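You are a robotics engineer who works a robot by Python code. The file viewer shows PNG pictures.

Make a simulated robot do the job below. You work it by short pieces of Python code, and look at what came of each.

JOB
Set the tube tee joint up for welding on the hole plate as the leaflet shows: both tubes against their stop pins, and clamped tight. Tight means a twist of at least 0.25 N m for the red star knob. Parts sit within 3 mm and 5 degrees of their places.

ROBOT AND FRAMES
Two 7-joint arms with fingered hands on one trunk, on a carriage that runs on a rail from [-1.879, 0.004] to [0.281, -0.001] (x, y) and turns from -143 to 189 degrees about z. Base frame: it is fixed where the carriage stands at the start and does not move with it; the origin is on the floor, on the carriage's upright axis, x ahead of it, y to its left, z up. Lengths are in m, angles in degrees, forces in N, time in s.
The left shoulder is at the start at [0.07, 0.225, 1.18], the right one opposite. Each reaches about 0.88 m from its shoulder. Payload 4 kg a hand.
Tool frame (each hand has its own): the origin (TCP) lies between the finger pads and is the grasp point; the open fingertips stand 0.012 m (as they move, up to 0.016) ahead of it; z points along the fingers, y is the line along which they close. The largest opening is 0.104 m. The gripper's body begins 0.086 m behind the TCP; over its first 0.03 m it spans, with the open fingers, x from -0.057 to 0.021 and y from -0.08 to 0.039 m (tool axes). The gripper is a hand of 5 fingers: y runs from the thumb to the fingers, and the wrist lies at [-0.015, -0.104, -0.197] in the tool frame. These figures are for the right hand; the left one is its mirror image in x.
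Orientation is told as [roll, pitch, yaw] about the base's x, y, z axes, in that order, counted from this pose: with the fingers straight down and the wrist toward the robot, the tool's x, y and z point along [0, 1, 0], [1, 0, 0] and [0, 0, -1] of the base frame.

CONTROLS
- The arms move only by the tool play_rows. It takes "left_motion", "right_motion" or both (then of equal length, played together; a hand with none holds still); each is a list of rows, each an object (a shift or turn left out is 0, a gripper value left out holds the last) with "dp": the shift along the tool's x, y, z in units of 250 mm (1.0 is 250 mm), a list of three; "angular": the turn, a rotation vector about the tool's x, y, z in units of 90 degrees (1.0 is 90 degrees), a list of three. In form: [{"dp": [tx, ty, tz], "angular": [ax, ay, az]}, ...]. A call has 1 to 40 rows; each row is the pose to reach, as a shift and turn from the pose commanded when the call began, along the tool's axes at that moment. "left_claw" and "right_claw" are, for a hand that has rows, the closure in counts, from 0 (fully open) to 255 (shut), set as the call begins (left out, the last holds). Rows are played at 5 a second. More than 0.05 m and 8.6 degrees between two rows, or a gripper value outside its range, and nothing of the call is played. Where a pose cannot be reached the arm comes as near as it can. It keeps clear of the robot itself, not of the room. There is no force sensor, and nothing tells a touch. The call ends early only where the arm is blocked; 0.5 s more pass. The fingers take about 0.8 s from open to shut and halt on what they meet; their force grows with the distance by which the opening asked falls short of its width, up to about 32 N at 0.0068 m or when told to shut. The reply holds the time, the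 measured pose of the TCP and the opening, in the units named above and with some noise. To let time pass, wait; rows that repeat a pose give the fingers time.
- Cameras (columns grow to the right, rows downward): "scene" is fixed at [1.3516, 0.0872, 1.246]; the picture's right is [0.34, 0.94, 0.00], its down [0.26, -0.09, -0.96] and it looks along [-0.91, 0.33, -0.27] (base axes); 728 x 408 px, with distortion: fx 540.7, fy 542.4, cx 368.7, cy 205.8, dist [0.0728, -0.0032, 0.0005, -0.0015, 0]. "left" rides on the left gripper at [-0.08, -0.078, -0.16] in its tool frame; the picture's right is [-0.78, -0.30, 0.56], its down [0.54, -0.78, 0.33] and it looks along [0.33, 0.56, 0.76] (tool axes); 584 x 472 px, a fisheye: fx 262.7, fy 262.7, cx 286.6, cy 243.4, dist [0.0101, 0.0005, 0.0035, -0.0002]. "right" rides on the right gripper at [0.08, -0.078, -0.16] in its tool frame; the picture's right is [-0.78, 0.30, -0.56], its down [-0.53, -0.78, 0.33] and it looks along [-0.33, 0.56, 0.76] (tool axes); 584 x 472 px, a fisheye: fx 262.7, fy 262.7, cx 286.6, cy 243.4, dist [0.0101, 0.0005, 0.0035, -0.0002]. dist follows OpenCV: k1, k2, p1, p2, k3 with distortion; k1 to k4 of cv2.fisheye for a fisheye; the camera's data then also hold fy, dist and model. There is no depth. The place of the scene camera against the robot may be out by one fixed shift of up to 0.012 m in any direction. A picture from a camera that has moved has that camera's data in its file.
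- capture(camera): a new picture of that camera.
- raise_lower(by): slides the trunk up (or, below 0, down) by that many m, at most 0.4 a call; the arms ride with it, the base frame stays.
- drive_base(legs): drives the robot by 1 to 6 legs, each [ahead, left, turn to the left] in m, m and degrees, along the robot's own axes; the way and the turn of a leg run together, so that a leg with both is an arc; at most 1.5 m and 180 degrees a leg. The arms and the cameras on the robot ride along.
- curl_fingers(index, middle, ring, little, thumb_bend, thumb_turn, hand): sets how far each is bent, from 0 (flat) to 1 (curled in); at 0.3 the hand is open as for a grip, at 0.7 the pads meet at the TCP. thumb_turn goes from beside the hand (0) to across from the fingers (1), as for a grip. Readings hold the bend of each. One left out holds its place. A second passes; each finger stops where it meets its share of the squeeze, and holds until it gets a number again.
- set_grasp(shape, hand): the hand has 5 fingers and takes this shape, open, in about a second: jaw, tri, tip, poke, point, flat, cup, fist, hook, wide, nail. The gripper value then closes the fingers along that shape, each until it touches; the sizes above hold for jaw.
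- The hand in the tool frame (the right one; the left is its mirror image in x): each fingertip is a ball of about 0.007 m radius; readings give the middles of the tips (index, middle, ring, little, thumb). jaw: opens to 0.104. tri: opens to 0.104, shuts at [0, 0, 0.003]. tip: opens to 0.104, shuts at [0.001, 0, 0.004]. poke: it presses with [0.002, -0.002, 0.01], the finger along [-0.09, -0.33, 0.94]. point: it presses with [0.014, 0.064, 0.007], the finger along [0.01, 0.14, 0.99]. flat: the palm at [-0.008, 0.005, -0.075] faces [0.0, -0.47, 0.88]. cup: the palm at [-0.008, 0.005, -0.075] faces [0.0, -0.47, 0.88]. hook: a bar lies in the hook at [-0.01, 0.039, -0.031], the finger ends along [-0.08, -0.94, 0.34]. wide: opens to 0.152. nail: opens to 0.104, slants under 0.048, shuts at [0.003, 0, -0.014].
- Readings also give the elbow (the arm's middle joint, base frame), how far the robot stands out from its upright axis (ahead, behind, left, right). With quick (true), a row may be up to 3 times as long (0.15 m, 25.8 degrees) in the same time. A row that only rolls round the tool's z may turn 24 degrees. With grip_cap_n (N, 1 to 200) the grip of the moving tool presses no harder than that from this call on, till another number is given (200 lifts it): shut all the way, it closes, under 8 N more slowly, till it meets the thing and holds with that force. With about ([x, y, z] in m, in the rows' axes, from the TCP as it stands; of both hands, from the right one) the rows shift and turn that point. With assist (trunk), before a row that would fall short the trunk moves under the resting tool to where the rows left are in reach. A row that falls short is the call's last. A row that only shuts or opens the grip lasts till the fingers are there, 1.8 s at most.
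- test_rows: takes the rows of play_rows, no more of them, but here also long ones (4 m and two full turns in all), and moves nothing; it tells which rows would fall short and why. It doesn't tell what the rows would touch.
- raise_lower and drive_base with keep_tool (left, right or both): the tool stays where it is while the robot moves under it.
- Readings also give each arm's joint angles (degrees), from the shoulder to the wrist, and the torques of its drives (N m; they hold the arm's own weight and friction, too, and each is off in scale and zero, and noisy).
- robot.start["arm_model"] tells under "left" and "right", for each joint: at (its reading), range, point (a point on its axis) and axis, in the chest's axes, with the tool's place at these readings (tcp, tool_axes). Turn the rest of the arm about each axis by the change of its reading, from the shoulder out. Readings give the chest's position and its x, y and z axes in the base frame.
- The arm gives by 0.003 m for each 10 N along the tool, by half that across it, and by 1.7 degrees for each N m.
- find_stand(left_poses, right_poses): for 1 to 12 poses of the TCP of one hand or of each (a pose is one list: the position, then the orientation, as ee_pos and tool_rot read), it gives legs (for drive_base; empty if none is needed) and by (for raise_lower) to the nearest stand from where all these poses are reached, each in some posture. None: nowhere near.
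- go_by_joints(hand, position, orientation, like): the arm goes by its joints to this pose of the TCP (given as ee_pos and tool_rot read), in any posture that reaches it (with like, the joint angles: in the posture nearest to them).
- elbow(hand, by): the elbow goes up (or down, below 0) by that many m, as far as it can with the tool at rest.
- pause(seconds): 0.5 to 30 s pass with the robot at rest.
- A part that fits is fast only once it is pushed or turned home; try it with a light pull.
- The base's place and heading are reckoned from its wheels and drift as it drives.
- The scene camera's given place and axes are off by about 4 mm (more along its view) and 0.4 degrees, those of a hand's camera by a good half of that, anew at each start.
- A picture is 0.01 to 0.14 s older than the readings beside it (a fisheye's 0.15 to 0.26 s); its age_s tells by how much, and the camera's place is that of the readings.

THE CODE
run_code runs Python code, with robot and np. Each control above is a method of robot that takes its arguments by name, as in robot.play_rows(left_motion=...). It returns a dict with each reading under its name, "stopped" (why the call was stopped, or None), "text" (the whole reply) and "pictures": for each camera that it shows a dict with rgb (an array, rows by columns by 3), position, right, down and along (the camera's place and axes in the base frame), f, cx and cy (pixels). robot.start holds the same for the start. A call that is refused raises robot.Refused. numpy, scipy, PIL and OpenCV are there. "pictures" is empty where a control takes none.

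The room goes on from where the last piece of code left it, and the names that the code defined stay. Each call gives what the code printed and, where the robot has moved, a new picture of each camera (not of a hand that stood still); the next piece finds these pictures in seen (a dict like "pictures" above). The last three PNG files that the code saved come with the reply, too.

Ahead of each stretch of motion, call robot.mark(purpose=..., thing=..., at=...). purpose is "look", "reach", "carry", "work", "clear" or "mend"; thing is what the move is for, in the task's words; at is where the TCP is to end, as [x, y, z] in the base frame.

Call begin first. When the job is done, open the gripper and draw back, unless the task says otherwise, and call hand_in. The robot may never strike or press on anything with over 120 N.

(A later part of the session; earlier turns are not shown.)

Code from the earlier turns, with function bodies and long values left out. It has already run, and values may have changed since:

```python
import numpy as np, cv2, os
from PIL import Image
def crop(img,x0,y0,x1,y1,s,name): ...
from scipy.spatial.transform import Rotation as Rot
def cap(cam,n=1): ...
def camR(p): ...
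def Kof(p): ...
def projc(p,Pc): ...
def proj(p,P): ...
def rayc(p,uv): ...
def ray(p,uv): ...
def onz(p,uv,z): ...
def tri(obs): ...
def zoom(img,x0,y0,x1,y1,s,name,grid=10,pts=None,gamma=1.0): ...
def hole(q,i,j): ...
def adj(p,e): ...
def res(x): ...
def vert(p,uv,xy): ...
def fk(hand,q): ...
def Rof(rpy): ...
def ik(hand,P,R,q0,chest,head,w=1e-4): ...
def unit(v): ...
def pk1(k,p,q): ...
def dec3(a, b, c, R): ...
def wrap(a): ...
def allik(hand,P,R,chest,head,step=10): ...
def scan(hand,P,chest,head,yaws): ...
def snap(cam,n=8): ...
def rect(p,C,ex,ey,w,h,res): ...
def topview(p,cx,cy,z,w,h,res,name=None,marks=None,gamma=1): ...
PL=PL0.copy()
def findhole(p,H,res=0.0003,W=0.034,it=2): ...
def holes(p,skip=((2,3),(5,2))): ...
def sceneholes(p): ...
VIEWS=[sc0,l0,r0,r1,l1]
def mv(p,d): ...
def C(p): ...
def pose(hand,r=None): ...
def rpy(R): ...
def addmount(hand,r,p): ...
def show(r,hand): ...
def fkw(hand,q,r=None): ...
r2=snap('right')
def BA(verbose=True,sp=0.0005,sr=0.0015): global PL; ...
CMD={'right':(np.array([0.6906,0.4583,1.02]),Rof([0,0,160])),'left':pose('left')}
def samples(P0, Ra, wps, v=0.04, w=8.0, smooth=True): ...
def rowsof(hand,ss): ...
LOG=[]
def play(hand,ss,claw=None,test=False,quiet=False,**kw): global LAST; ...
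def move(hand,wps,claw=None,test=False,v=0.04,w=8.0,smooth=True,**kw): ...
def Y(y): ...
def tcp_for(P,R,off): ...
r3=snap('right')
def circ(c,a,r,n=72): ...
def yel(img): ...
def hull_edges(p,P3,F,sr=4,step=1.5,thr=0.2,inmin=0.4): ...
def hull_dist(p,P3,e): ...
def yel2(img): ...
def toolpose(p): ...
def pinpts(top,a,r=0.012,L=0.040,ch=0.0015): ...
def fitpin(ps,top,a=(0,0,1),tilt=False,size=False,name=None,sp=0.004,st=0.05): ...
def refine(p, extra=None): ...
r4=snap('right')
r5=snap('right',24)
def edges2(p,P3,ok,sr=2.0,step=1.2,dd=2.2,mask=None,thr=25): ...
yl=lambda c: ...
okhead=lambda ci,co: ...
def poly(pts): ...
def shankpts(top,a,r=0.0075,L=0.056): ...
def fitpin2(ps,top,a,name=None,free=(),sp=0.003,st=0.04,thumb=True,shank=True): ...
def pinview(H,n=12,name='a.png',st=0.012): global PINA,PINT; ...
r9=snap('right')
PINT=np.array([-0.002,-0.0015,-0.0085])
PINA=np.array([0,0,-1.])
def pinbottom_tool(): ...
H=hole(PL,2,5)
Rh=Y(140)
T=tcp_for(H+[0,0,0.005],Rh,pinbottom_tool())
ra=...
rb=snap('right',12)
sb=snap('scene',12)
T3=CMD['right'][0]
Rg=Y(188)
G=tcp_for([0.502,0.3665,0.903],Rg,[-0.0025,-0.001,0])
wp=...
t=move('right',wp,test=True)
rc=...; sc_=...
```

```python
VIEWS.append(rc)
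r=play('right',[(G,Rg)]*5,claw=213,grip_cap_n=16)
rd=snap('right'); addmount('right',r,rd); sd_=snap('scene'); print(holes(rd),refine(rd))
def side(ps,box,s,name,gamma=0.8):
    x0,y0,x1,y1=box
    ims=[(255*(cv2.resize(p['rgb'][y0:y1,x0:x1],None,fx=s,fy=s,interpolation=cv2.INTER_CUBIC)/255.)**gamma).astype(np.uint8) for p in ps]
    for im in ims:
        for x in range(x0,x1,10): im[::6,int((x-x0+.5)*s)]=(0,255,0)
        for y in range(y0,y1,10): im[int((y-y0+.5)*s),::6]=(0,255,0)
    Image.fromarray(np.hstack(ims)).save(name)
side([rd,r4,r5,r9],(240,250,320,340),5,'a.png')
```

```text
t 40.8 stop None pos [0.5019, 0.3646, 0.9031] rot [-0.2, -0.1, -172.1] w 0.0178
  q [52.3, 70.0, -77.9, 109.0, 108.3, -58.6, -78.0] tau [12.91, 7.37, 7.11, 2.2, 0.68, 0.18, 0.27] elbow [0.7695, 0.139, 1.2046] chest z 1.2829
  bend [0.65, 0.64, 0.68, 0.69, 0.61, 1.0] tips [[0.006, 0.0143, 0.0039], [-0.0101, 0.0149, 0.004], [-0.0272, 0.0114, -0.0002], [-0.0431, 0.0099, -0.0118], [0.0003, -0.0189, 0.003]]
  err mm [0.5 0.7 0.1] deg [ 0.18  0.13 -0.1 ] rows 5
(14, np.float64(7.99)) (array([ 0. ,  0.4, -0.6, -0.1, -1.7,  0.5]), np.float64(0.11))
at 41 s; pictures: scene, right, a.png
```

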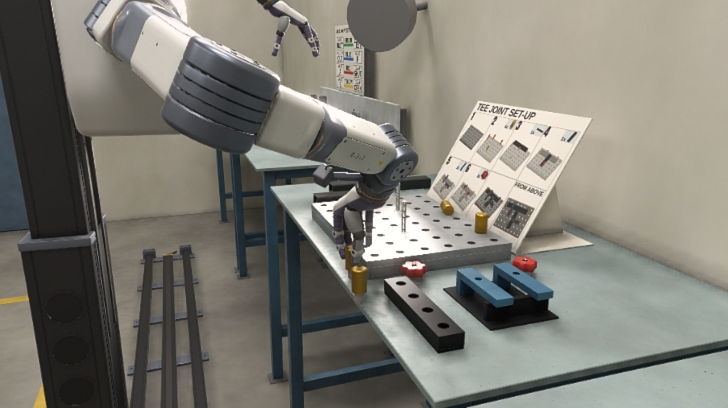

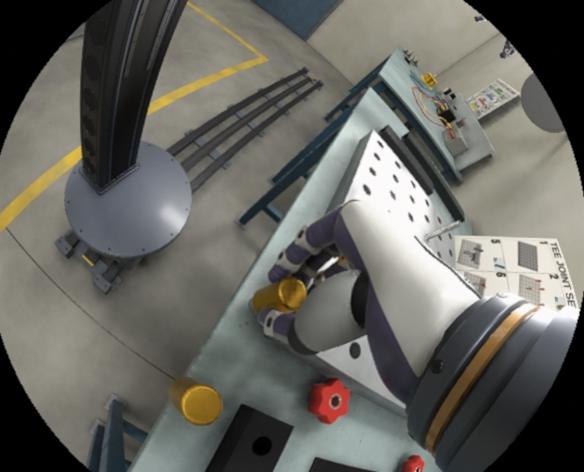

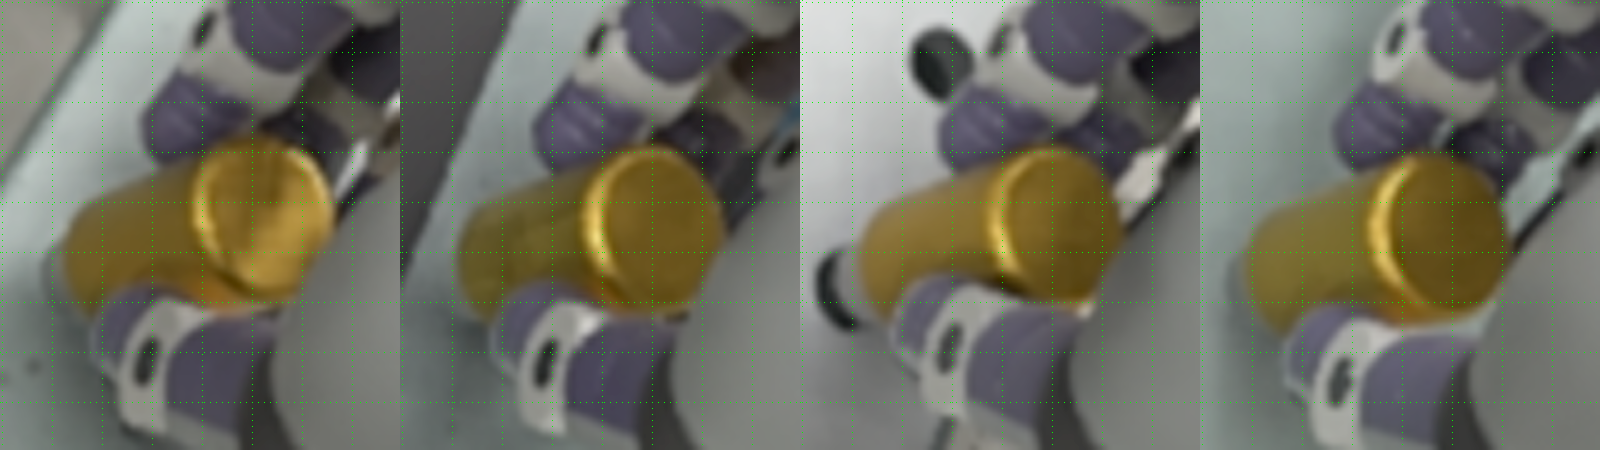

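```python
H=hole(PL,3,1)
robot.mark(purpose='carry',thing='stop pin',at=[H[0],H[1],0.921])
r=play('right',[(G+[0,0,z],Rg) for z in (0.002,0.005,0.006)])
re=snap('right'); se=snap('scene')
side([rc,rd,re],(240,250,320,340),6,'a.png')
side([sc_,sd_,se],(330,225,380,295),8,'b.png')
```

```text
t 41.9 stop None pos [0.5015, 0.3642, 0.9091] rot [-0.1, 0.0, -172.1] w 0.0185
  q [52.7, 70.4, -77.6, 109.8, 108.3, -59.0, -77.1] tau [14.16, 7.31, 7.98, 3.31, 1.09, 0.27, 0.27] elbow [0.7687, 0.1412, 1.2099] chest z 1.2829
  bend [0.65, 0.64, 0.67, 0.69, 0.62, 1.0] tips [[0.0062, 0.0151, 0.004], [-0.0101, 0.0149, 0.004], [-0.0268, 0.0123, 0.0002], [-0.0431, 0.0099, -0.0118], [0.0005, -0.0207, 0.0028]]
  err mm [0.1 0.3 0.1] deg [ 0.1   0.01 -0.1 ] rows 3
at 42 s; pictures: scene, right, a.png, b.png
```

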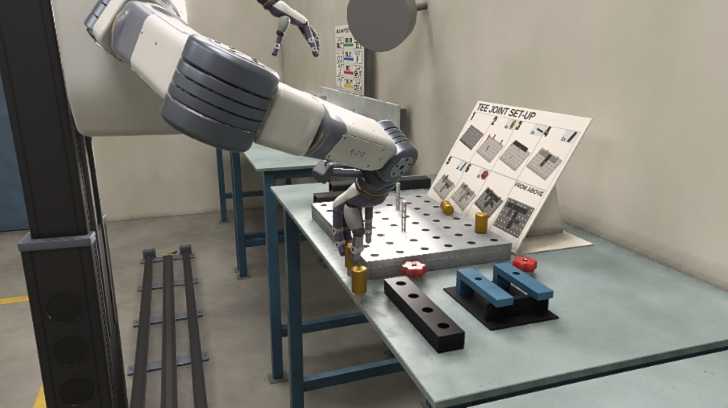

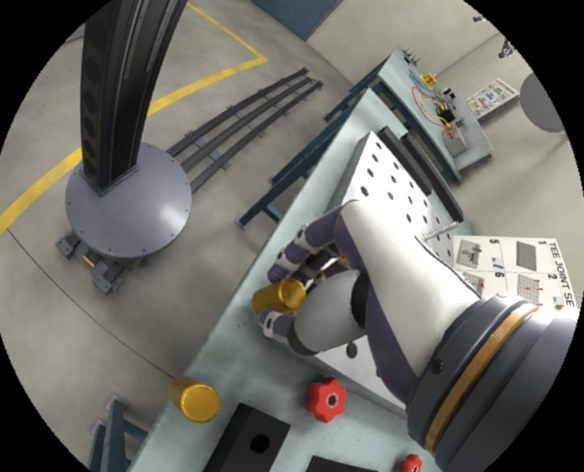

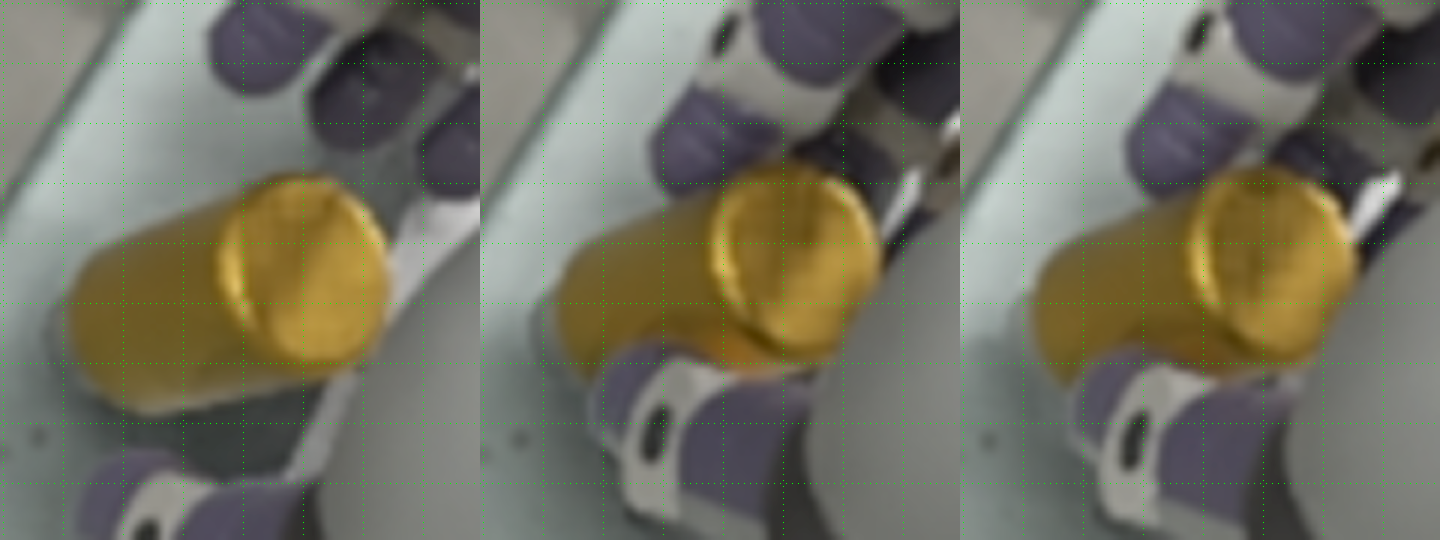

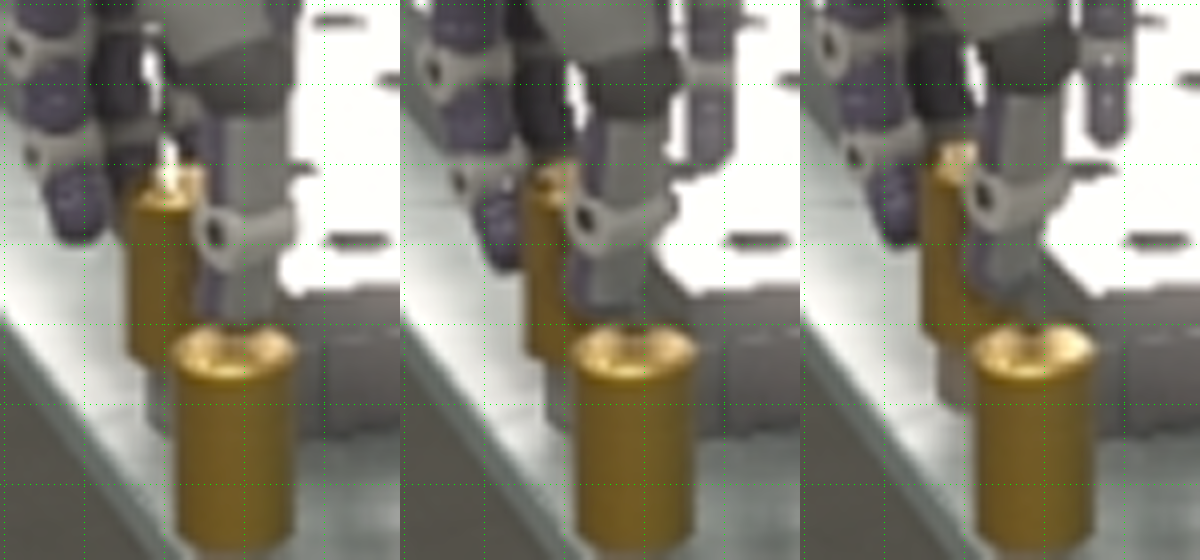

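```python
PINT=np.array([-0.0026,0.0003,-0.0105]); PINA=np.array([0,0,-1.])
Rh=Y(170); T=tcp_for(H+[0,0,0.005],Rh,pinbottom_tool()); print(T)
wp=[(G+[0,0,0.05],Rg,0.02),(np.array([0.44,0.405,0.972]),Y(184)),(T+[0.025,-0.012,0.026],Y(172)),(T+[0,0,0.014],Rh,0.02),(T,Rh,0.012)]
t=move('right',wp,test=True)
if 'every row' in t['text']:
    r=move('right',wp)
    d,rf,sf=pinview(H,16)
    side([rd,re,rf],(240,250,320,340),6,'b.png')
    zoom(rf['rgb'],225,275,285,335,16,'c.png',grid=5,pts=proj(C(rf),circ(H,[0,0,1],0.008,24)))
```

```text
[0.2957 0.4597 0.943 ]
12 rows: every row is in reach
right fingertips at the last pose, as now bent (base frame): [[0.28, 0.456, 0.939], [0.283, 0.473, 0.939], [0.289, 0.488, 0.943], [0.292, 0.504, 0.955], [0.315, 0.456, 0.94]]
t 44.8 stop None pos [0.2978, 0.4601, 0.9421] rot [-0.2, 0.2, 170.3] w 0.0165
  q [64.0, 40.3, -81.7, 106.0, 83.2, -52.6, -25.0] tau [18.24, 0.61, 8.77, 3.43, 0.57, 0.7, 0.13] elbow [0.6728, 0.2824, 1.1638] chest z 1.2807
  bend [0.63, 0.64, 0.64, 0.63, 0.64, 1.0] tips [[0.006, 0.0156, 0.0044], [-0.0107, 0.0163, 0.0039], [-0.0269, 0.0159, -0.0006], [-0.0434, 0.0181, -0.0123], [0.0001, -0.0172, 0.0026]]
  err mm [ 2.1  0.4 -0.9] deg [ 0.16 -0.23  0.3 ] rows 12
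(15, np.float64(7.99)) (array([ 0.3, -0.6, -0.9, -1.3, -0.4, -0.7]), np.float64(0.1)) tool [0.2969 0.4595 0.9406] [ -0.05   0.22 170.24] 
 pin [ 0.2965  0.4608  0.9514 -0.004   0.0016] in tool [-0.0012  0.0005 -0.0109] bottom-hole mm [ 0.9  -1.56  2.91]
at 45 s; pictures: scene, right, a.png, b.png, c.png
```

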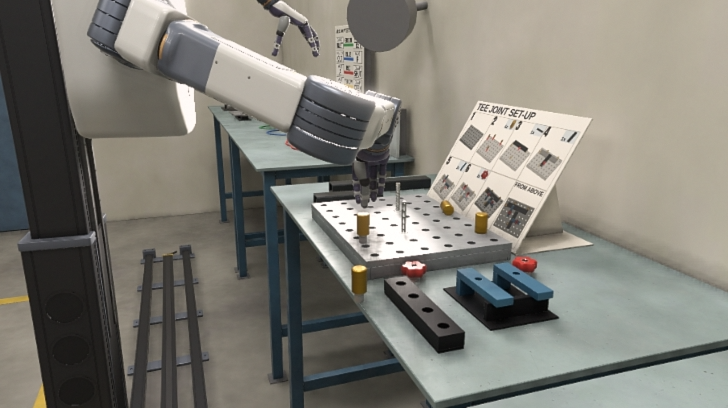

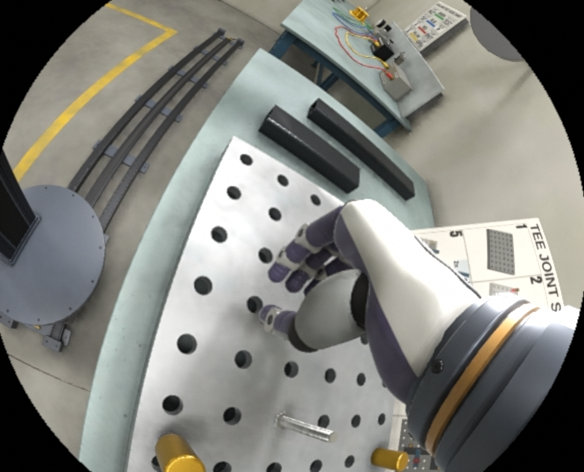

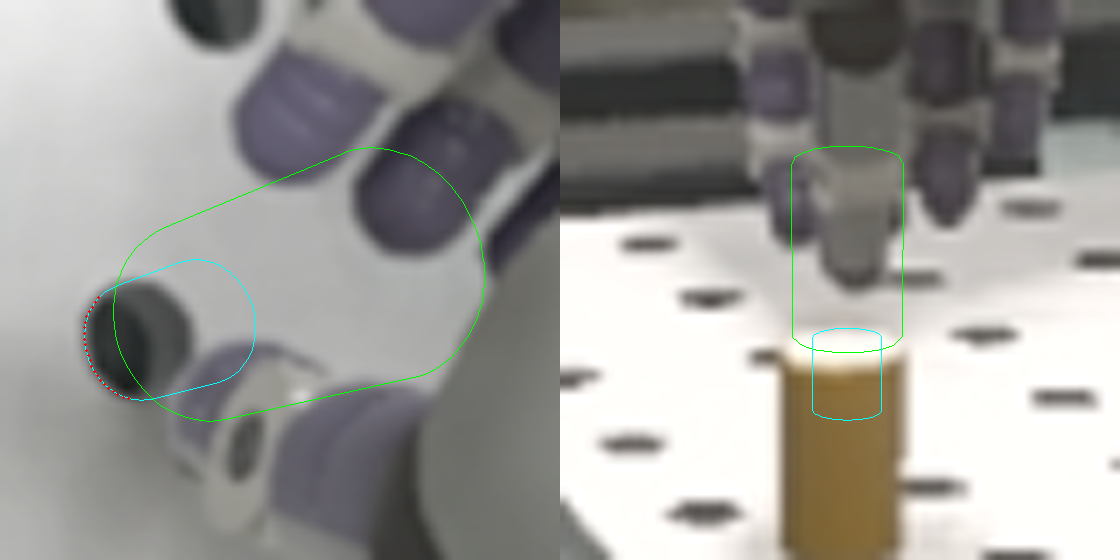

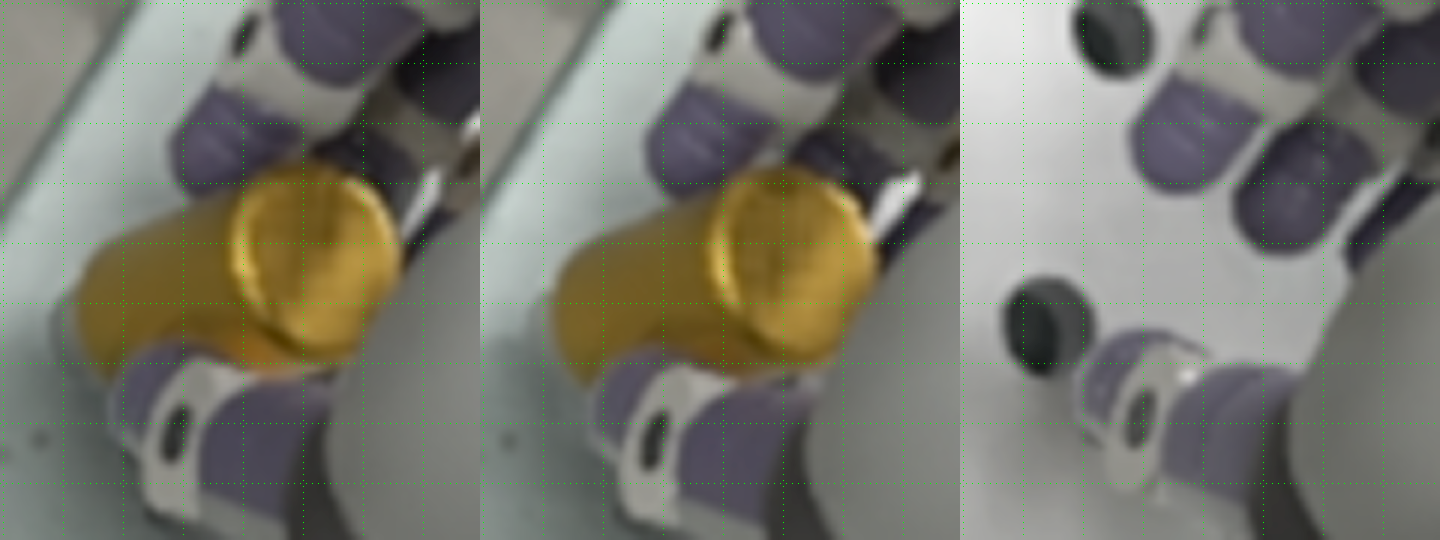

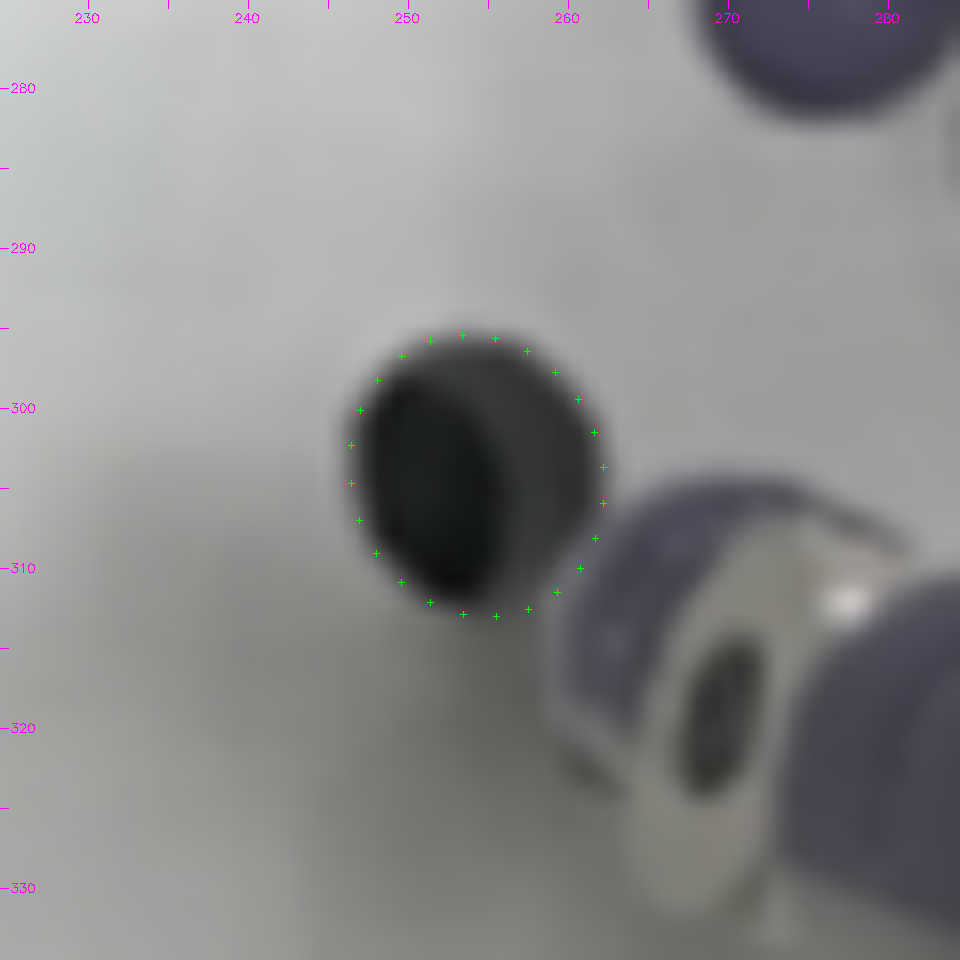

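```python
zoom(sf['rgb'],340,195,390,260,16,'a.png',grid=5,pts=proj(C(sf),[hole(PL,i,j) for i in range(8) for j in range(3)]))
zoom(rf['rgb'],130,380,260,472,9,'b.png',grid=5,pts=proj(C(rf),[hole(PL,i,j) for i in range(8) for j in range(3)]))
X,e=tri([(C(sf),(363.3,213.8)),(C(rf),(185,470))]); print(X,e)
xq=fitpin2([C(rf),C(sf)],X,[0,0,1],name='c.png',st=0.03,thumb=False,sp=0.006); print(xq[:5],hole(PL,6,0))
print(LOG[-1][2]['text'][:200])
```

```text
[0.4248 0.4147 0.9484] [array([-0.4,  0.2]), array([1.3, 0.6])]
[0.426  0.4143 0.9501 0.0088 0.0161] [0.4457 0.4118 0.892 ]
t: 44.8
left_ee_pos: [-0.2315, 0.4409, 1.2443]
left_tool_rot: [0.1, 0.0, 86.0]
left_width: 0.1037
left_shape: jaw
left_bend: [0.3, 0.3, 0.3, 0.3, 0.3, 0.97]
left_fingertips: [[-0.0062, 0.0574, 0.0023]
at 45 s; pictures: a.png, b.png, c.png
```

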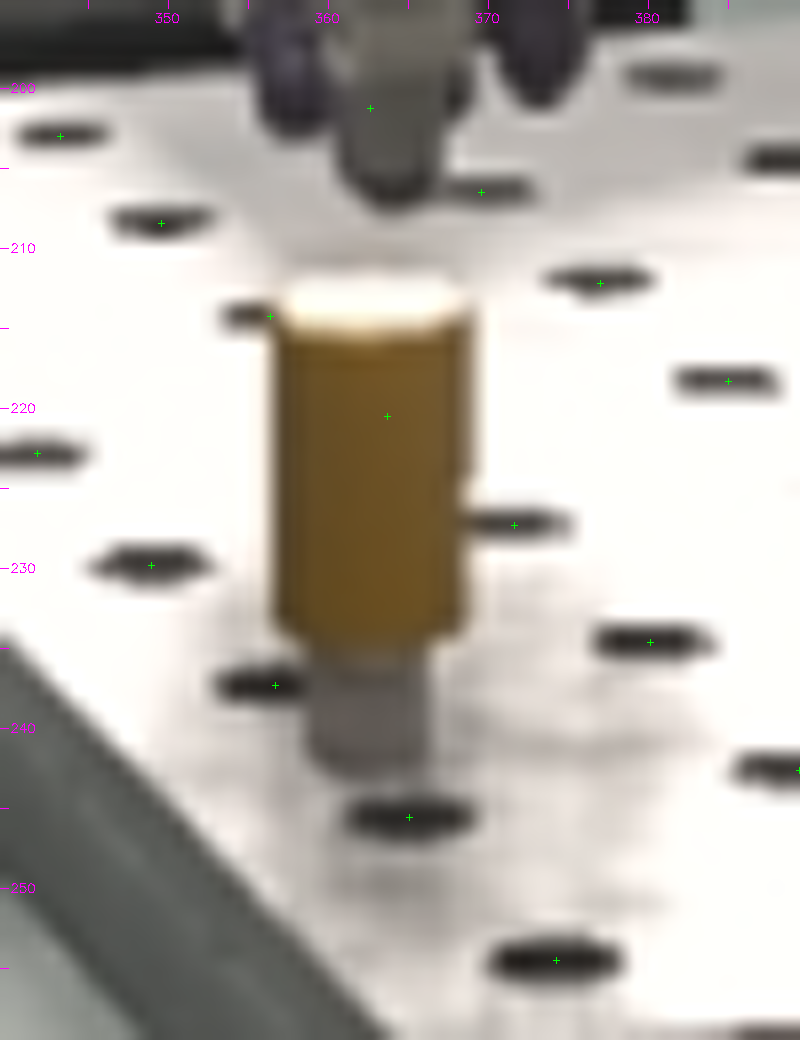

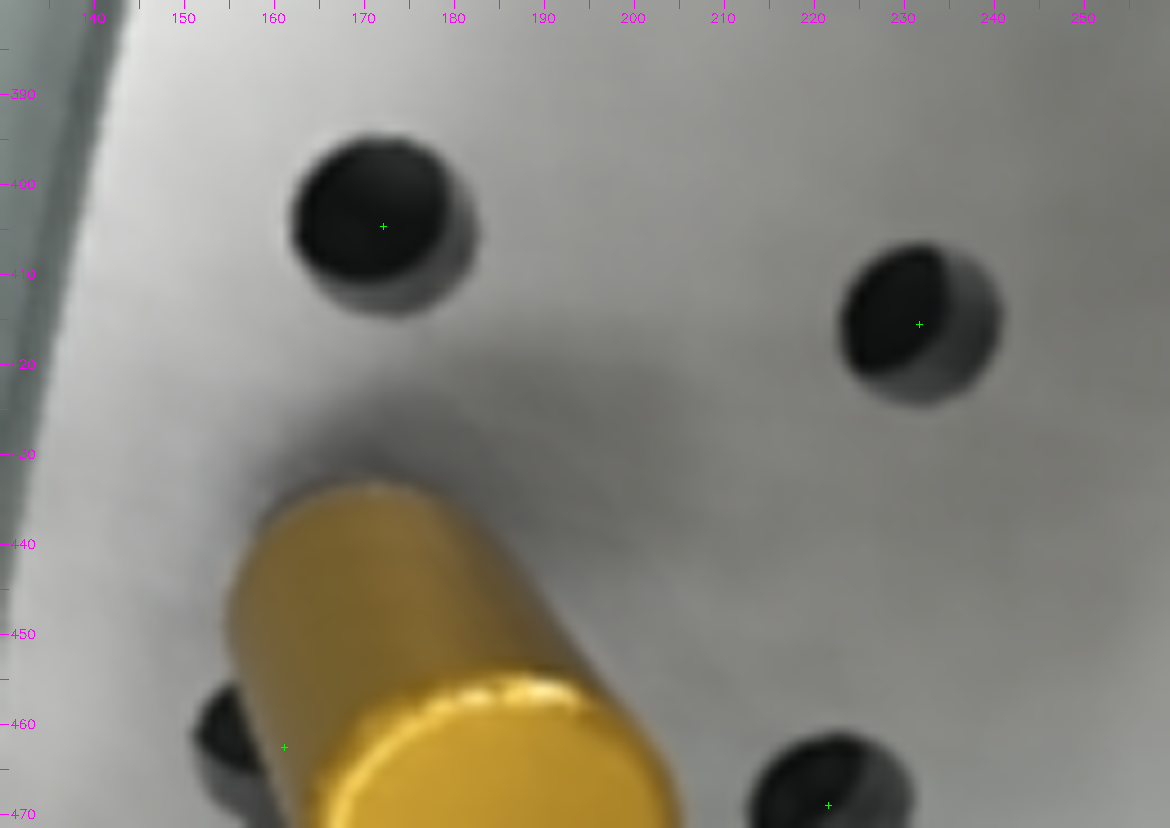

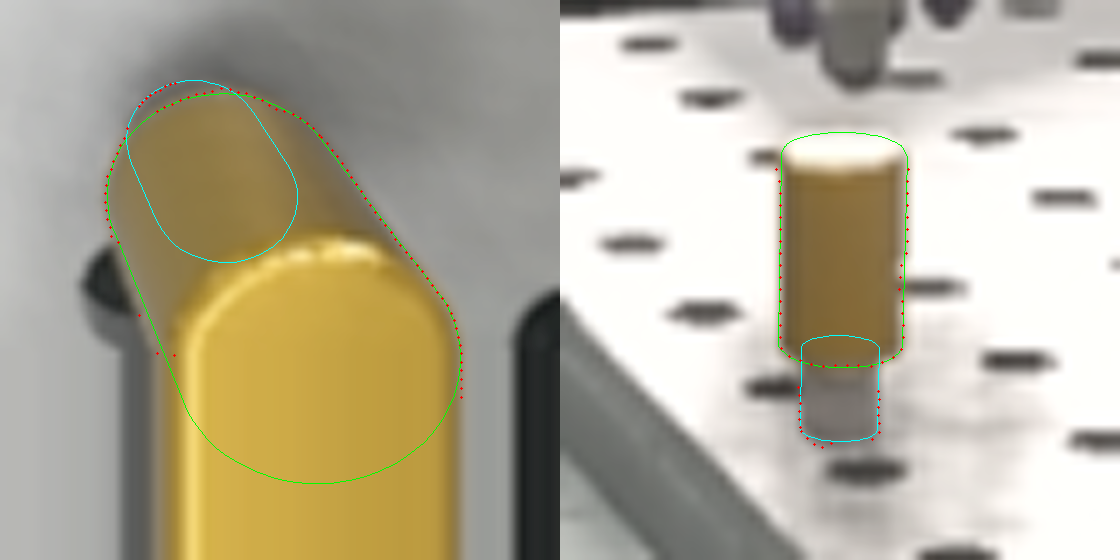

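```python
xq=fitpin2([C(rf),C(sf)],[0.4252,0.4137,0.9487],[0,0,1],st=1e-4,thumb=False,sp=0.002); print(xq[:3])
T3=CMD['right'][0]; A2=np.array([0.4253,0.4136,0.9487])
Rg=Y(175); G=tcp_for([A2[0],A2[1],0.9365],Rg,[-0.003,-0.0005,0]); print(G)
robot.mark(purpose='mend',thing='stop pin',at=G.tolist())
wp=[(T3+[0.03,-0.012,0.035],Rh,0.03),(G+[-0.01,0.003,0.045],Rg,0.03),(G+[0,0,0.03],Rg,0.02),(G,Rg,0.015)]
r=move('right',wp,claw=130)
rg_=snap('right'); addmount('right',r,rg_); sg_=snap('scene'); print(holes(rg_),refine(rg_))
P,R=toolpose(rg_); xq=fitpin2([C(rg_),C(sf)],A2,[0,0,1],name='a.png',st=1e-4,thumb=False); print(xq[:3],'tool',P,rpy(R),'pin in tool',R.T@(xq[:3]-P))
```

```text
[0.4256 0.4137 0.9499]
[0.4245 0.4107 0.9365]
t 47.2 stop None pos [0.4254, 0.4117, 0.9367] rot [-0.1, 0.0, 175.0] w 0.0492
  q [58.8, 61.3, -78.2, 112.5, 97.6, -53.6, -49.0] tau [15.12, 4.08, 7.86, 2.74, 0.7, 0.52, 0.24] elbow [0.7462, 0.1903, 1.1886] chest z 1.279
  bend [0.51, 0.5, 0.5, 0.5, 0.52, 1.0] tips [[0.0064, 0.0317, 0.0039], [-0.0115, 0.033, 0.0044], [-0.0274, 0.0335, 0.0003], [-0.0436, 0.0346, -0.0115], [0.0, -0.0338, 0.0036]]
  err mm [0.9 1.  0.2] deg [ 0.1  -0.01  0.  ] rows 10
(17, np.float64(7.86)) (array([-0. ,  0.2,  0.4,  1. ,  1. ,  0.3]), np.float64(0.07))
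[0.4253 0.4139 0.9488] tool [0.4249 0.4113 0.9366] [ -0.1586  -0.1139 175.0223] pin in tool [-0.0027 -0.0002 -0.0123]
at 47 s; pictures: scene, right, a.png
```

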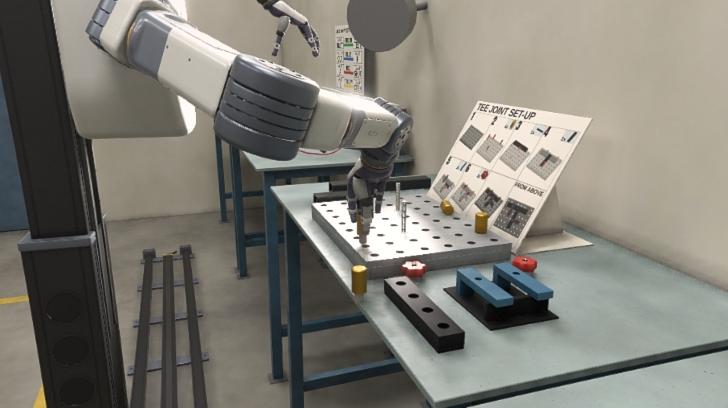

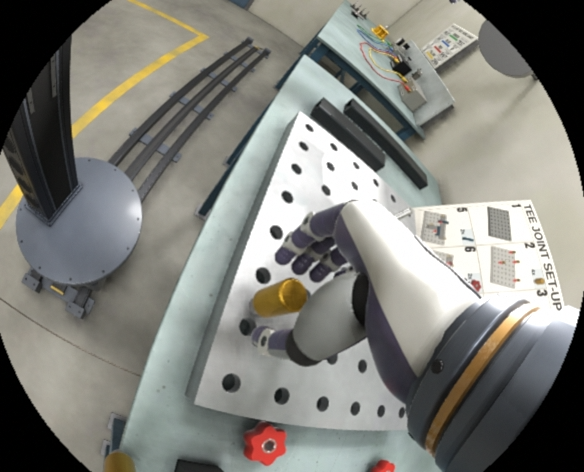

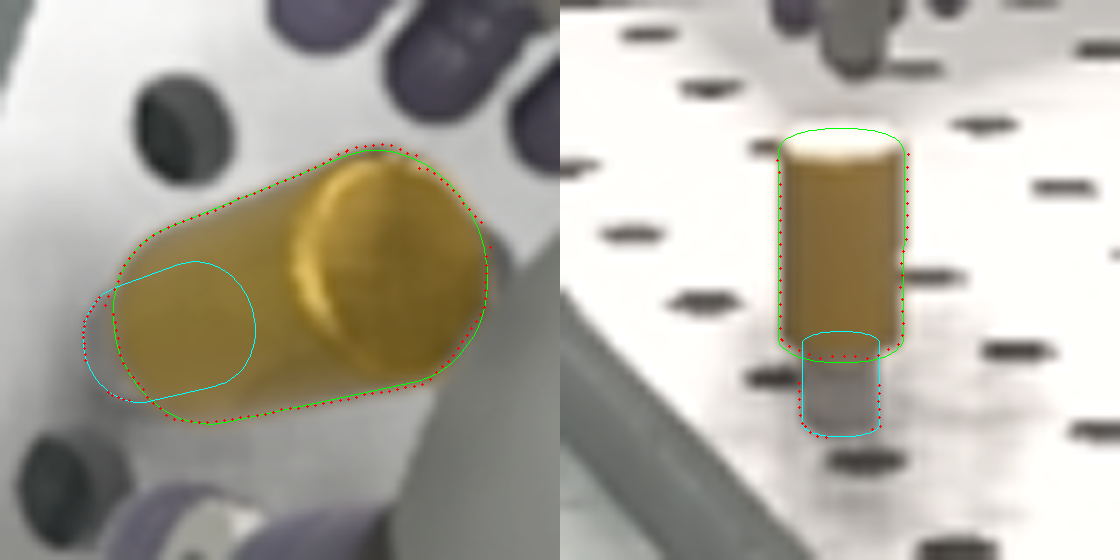

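```python
VIEWS.append(rg_)
r=play('right',[(G,Rg)]*10,claw=255,grip_cap_n=18)
h1=snap('right'); k1=snap('scene')
PINT=np.array([-0.003,-0.0003,-0.012]); Rh=Y(175); T=tcp_for(H+[0,0,0.005],Rh,pinbottom_tool()); print(T)
robot.mark(purpose='carry',thing='stop pin',at=[H[0],H[1],0.92])
M=G+(T-G)*0.4; M[2]=G[2]+0.007
r=move('right',[(G+[0,0,0.007],Rg,0.005),(M,Rg,0.02)])
h2=snap('right'); k2=snap('scene')
side([rg_,h1,h2],(240,250,320,340),6,'a.png')
side([sg_,k1,k2],(340,190,385,250),10,'b.png')
```

```text
t 50.3 stop None pos [0.4253, 0.4117, 0.9369] rot [0.0, 0.0, 175.0] w 0.0151
  q [58.9, 61.3, -78.2, 112.5, 97.6, -53.7, -49.0] tau [15.56, 4.42, 8.16, 3.19, 0.71, 0.63, 0.21] elbow [0.7462, 0.1903, 1.1886] chest z 1.279
  bend [0.64, 0.63, 0.69, 0.69, 0.63, 1.0] tips [[0.0058, 0.015, 0.0036], [-0.0123, 0.0159, 0.0036], [-0.0273, 0.0095, 0.0004], [-0.0434, 0.011, -0.0124], [-0.0003, -0.0164, 0.0016]]
  err mm [0.8 1.  0.4] deg [0. 0. 0.] rows 10
[0.2953 0.4593 0.9415]
t 51.8 stop None pos [0.3736, 0.4302, 0.9438] rot [0.0, 0.0, 175.1] w 0.0148
  q [61.9, 52.7, -79.8, 110.6, 93.0, -54.0, -40.5] tau [17.61, 3.91, 8.58, 2.77, 0.65, 0.71, 0.22] elbow [0.7235, 0.2283, 1.1786] chest z 1.28
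  bend [0.64, 0.63, 0.69, 0.69, 0.63, 1.0] tips [[0.0058, 0.015, 0.0036], [-0.0123, 0.0159, 0.0036], [-0.0273, 0.0095, 0.0004], [-0.0434, 0.011, -0.0124], [-0.0003, -0.0164, 0.0016]]
  err mm [0.8 0.1 0.3] deg [0.  0.  0.1] rows 6
at 52 s; pictures: scene, right, a.png, b.png
```

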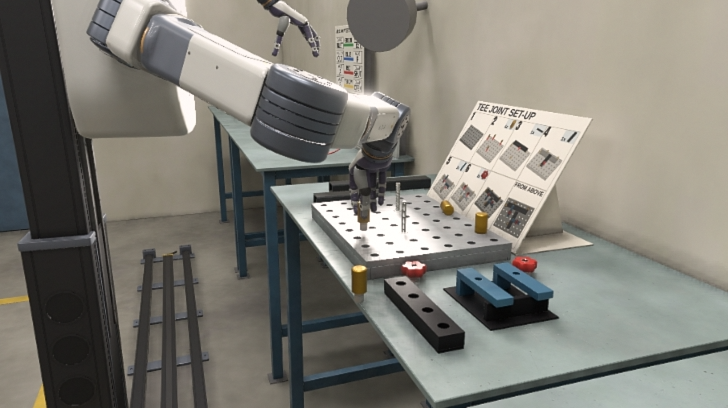

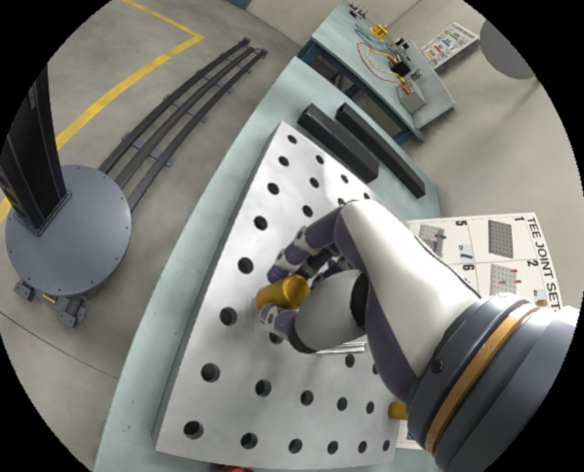

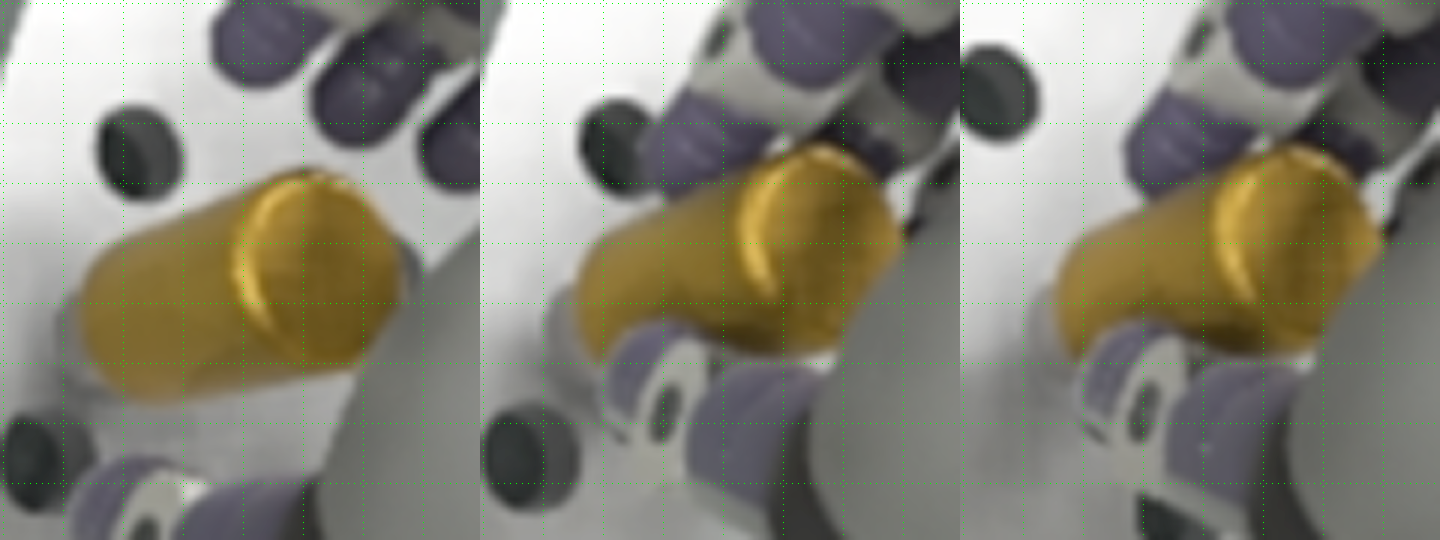

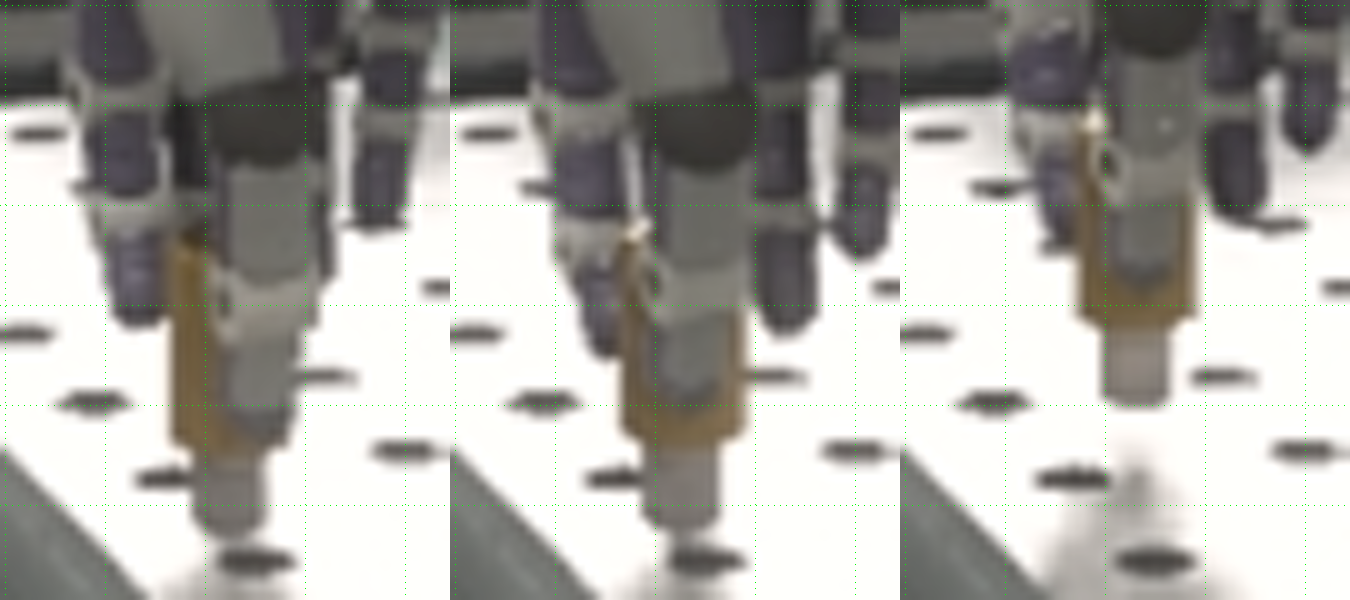

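```python
addmount('right',r,h2); holes(h2); refine(h2); P,R=toolpose(h2)
xq=fitpin2([C(h2),C(k2)],P+R@np.array([-0.004,0.002,-0.0125]),[0,0,1],name='c.png',st=0.012); PINT=R.T@(xq[:3]-P); PINA=R.T@unit([xq[3],xq[4],1]); print(PINT,PINA)
T=tcp_for(H+[0,0,0.005],Rh,pinbottom_tool())-np.array([0.0006,0.0,0]); print(T)
r=move('right',[(T+[0.01,-0.003,0.003],Rh,0.025),(T,Rh,0.012)])
d,h3,k3=pinview(H,16)
zoom(h3['rgb'],225,275,285,335,16,'b.png',grid=5,pts=proj(C(h3),circ(H,[0,0,1],0.008,24)))
```

```text
[-0.0029  0.0022 -0.0163] [-0.0098  0.0376 -0.9992]
[0.2951 0.46   0.9372]
t 53.4 stop None pos [0.2964, 0.4588, 0.9374] rot [0.0, 0.0, 175.0] w 0.0148
  q [63.7, 39.1, -81.8, 103.4, 87.1, -53.6, -32.5] tau [19.47, 1.25, 9.14, 4.0, 0.53, 0.82, 0.23] elbow [0.6666, 0.2866, 1.163] chest z 1.2822
  bend [0.65, 0.63, 0.69, 0.69, 0.63, 1.0] tips [[0.0063, 0.0135, 0.0039], [-0.0106, 0.0158, 0.004], [-0.0273, 0.0095, 0.0004], [-0.0434, 0.011, -0.0124], [-0.0003, -0.0164, 0.0016]]
  err mm [ 1.3 -1.2  0.2] deg [0. 0. 0.] rows 6
(15, np.float64(8.06)) (array([-0.3, -0.3, -1.6, -1.9, -1.1,  2.1]), np.float64(0.07)) tool [0.2964 0.46   0.9352] [ -0.07  -0.02 175.03] 
 pin [ 0.2931  0.4644  0.9496 -0.0472  0.0229] in tool [-0.0041  0.0036 -0.0144] bottom-hole mm [-0.1   0.79  1.17]
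at 53 s; pictures: scene, right, c.png, a.png, b.png
```

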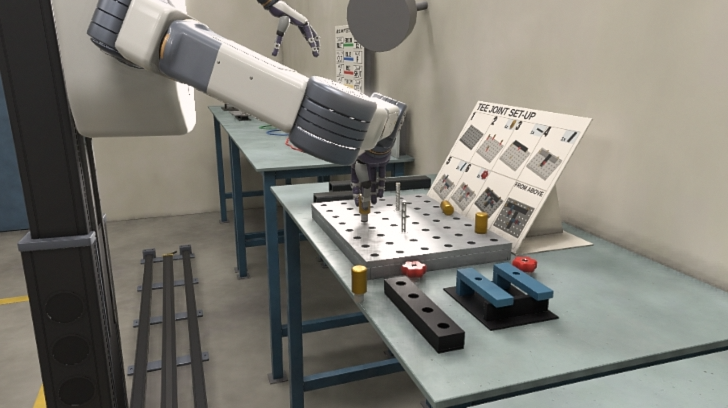

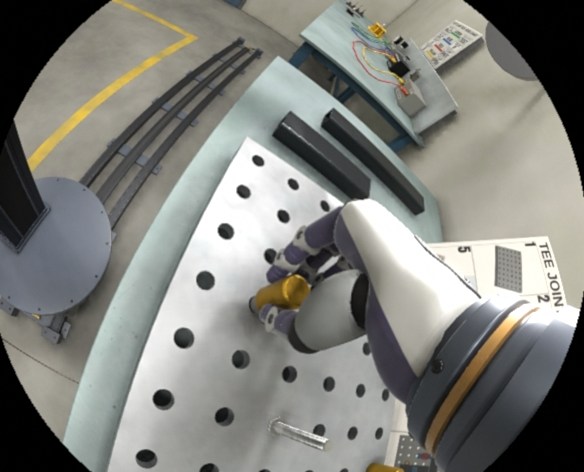

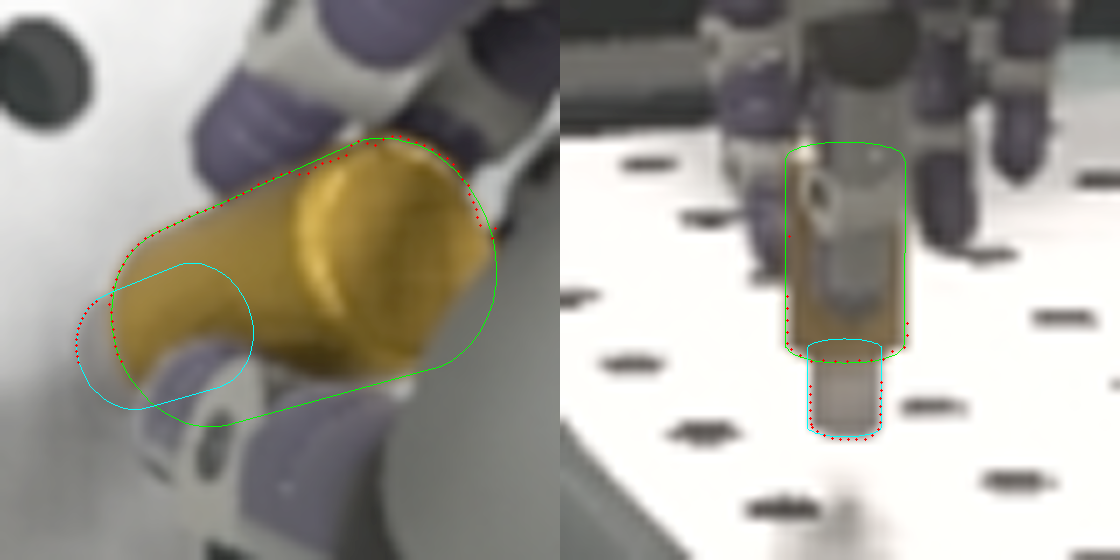

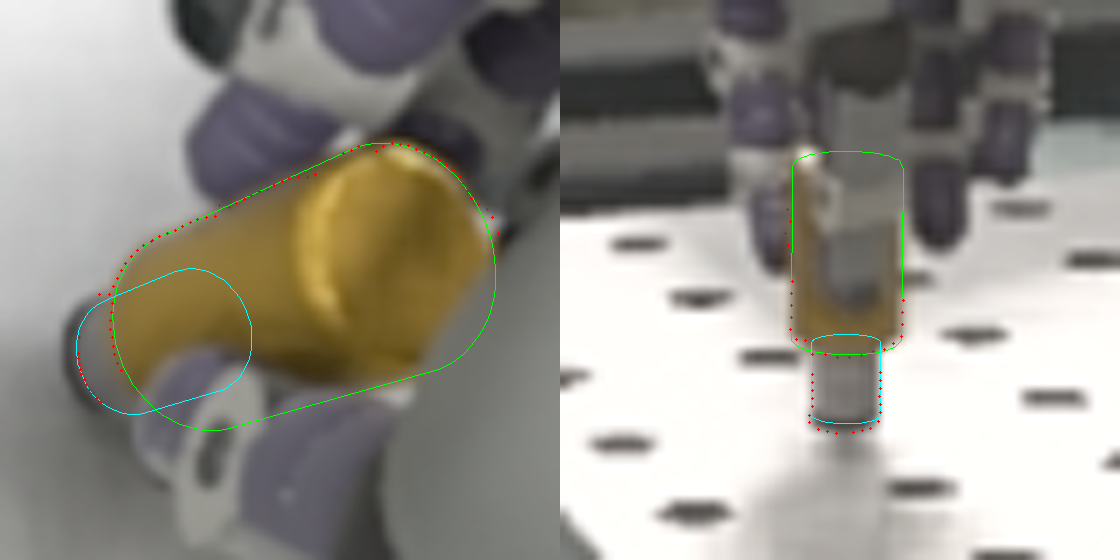

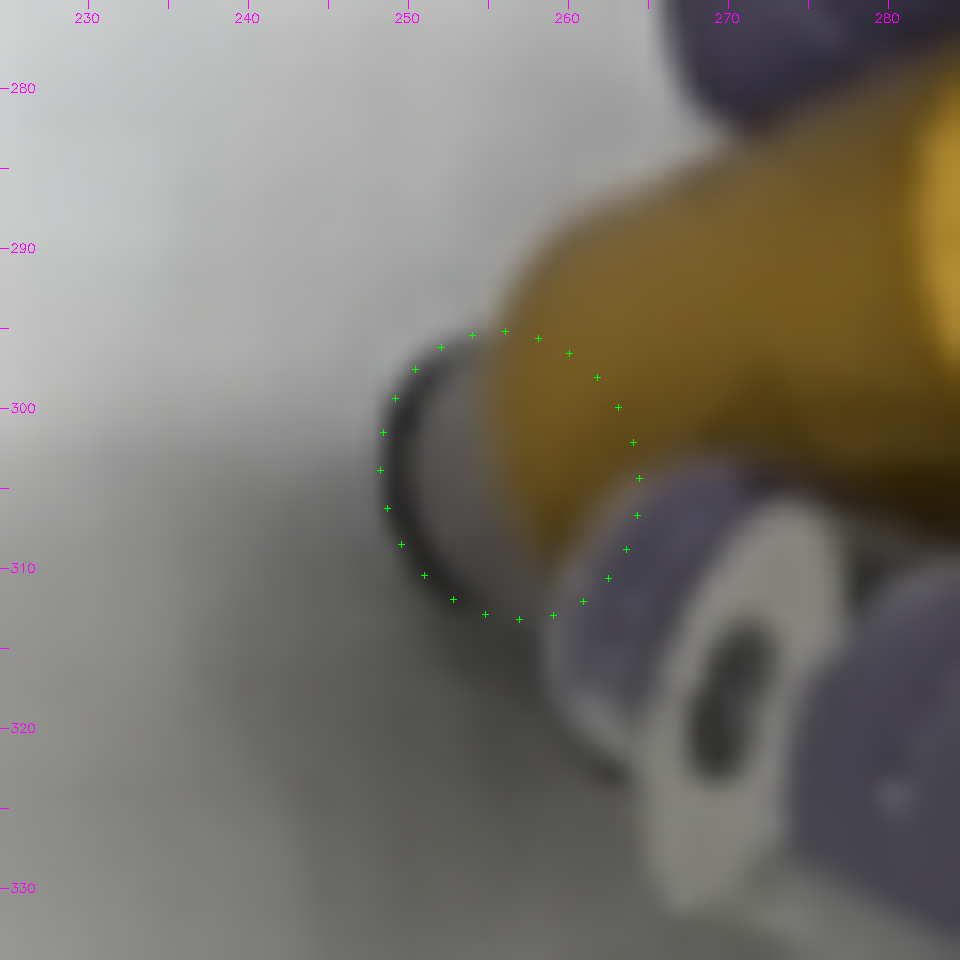

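```python
def tiltfix(Pc,Rc,pivot,tx,ty):
    # turn so that an axis (tx,ty,1) becomes upright
    Rr=Rot.from_rotvec(np.cross(unit([tx,ty,1]),[0,0,1])).as_matrix(); return pivot+Rr@(Pc-pivot),Rr@Rc
T1,Rh=tiltfix(*CMD['right'],H,-0.028,0.008); T1=T1+[0,-0.0005,0]
r=play('right',[(T1+[0,0,0.0005],Rh),(T1,Rh)]+[(T1-[0,0,z],Rh) for z in (0.0015,0.0035,0.0055,0.007)])
d,h4,k4=pinview(H)
```

```text
t 54.8 stop None pos [0.2968, 0.4594, 0.93] rot [-0.4, -1.5, 175.0] w 0.0148
  q [62.2, 39.9, -81.4, 103.2, 87.5, -51.8, -34.5] tau [19.81, 0.64, 9.05, 3.73, 0.51, 0.9, 0.18] elbow [0.6695, 0.282, 1.1572] chest z 1.2822
  bend [0.65, 0.63, 0.69, 0.69, 0.63, 1.0] tips [[0.0063, 0.0135, 0.0039], [-0.0106, 0.0158, 0.004], [-0.0273, 0.0095, 0.0004], [-0.0434, 0.011, -0.0124], [-0.0003, -0.0164, 0.0016]]
  err mm [ 0.4  0.3 -0.2] deg [ 0.07 -0.14 -0.01] rows 6
(15, np.float64(8.0)) (array([-0.4, -0.5, -0.3,  0.1,  0.1,  0.4]), np.float64(0.07)) tool [0.2969 0.4598 0.9297] [ -0.43  -1.52 175.05] 
 pin [ 0.2947  0.4638  0.9452 -0.008   0.0144] in tool [-0.0038  0.003  -0.0154] bottom-hole mm [-0.7   0.67 -3.36]
at 55 s; pictures: scene, right, a.png
```

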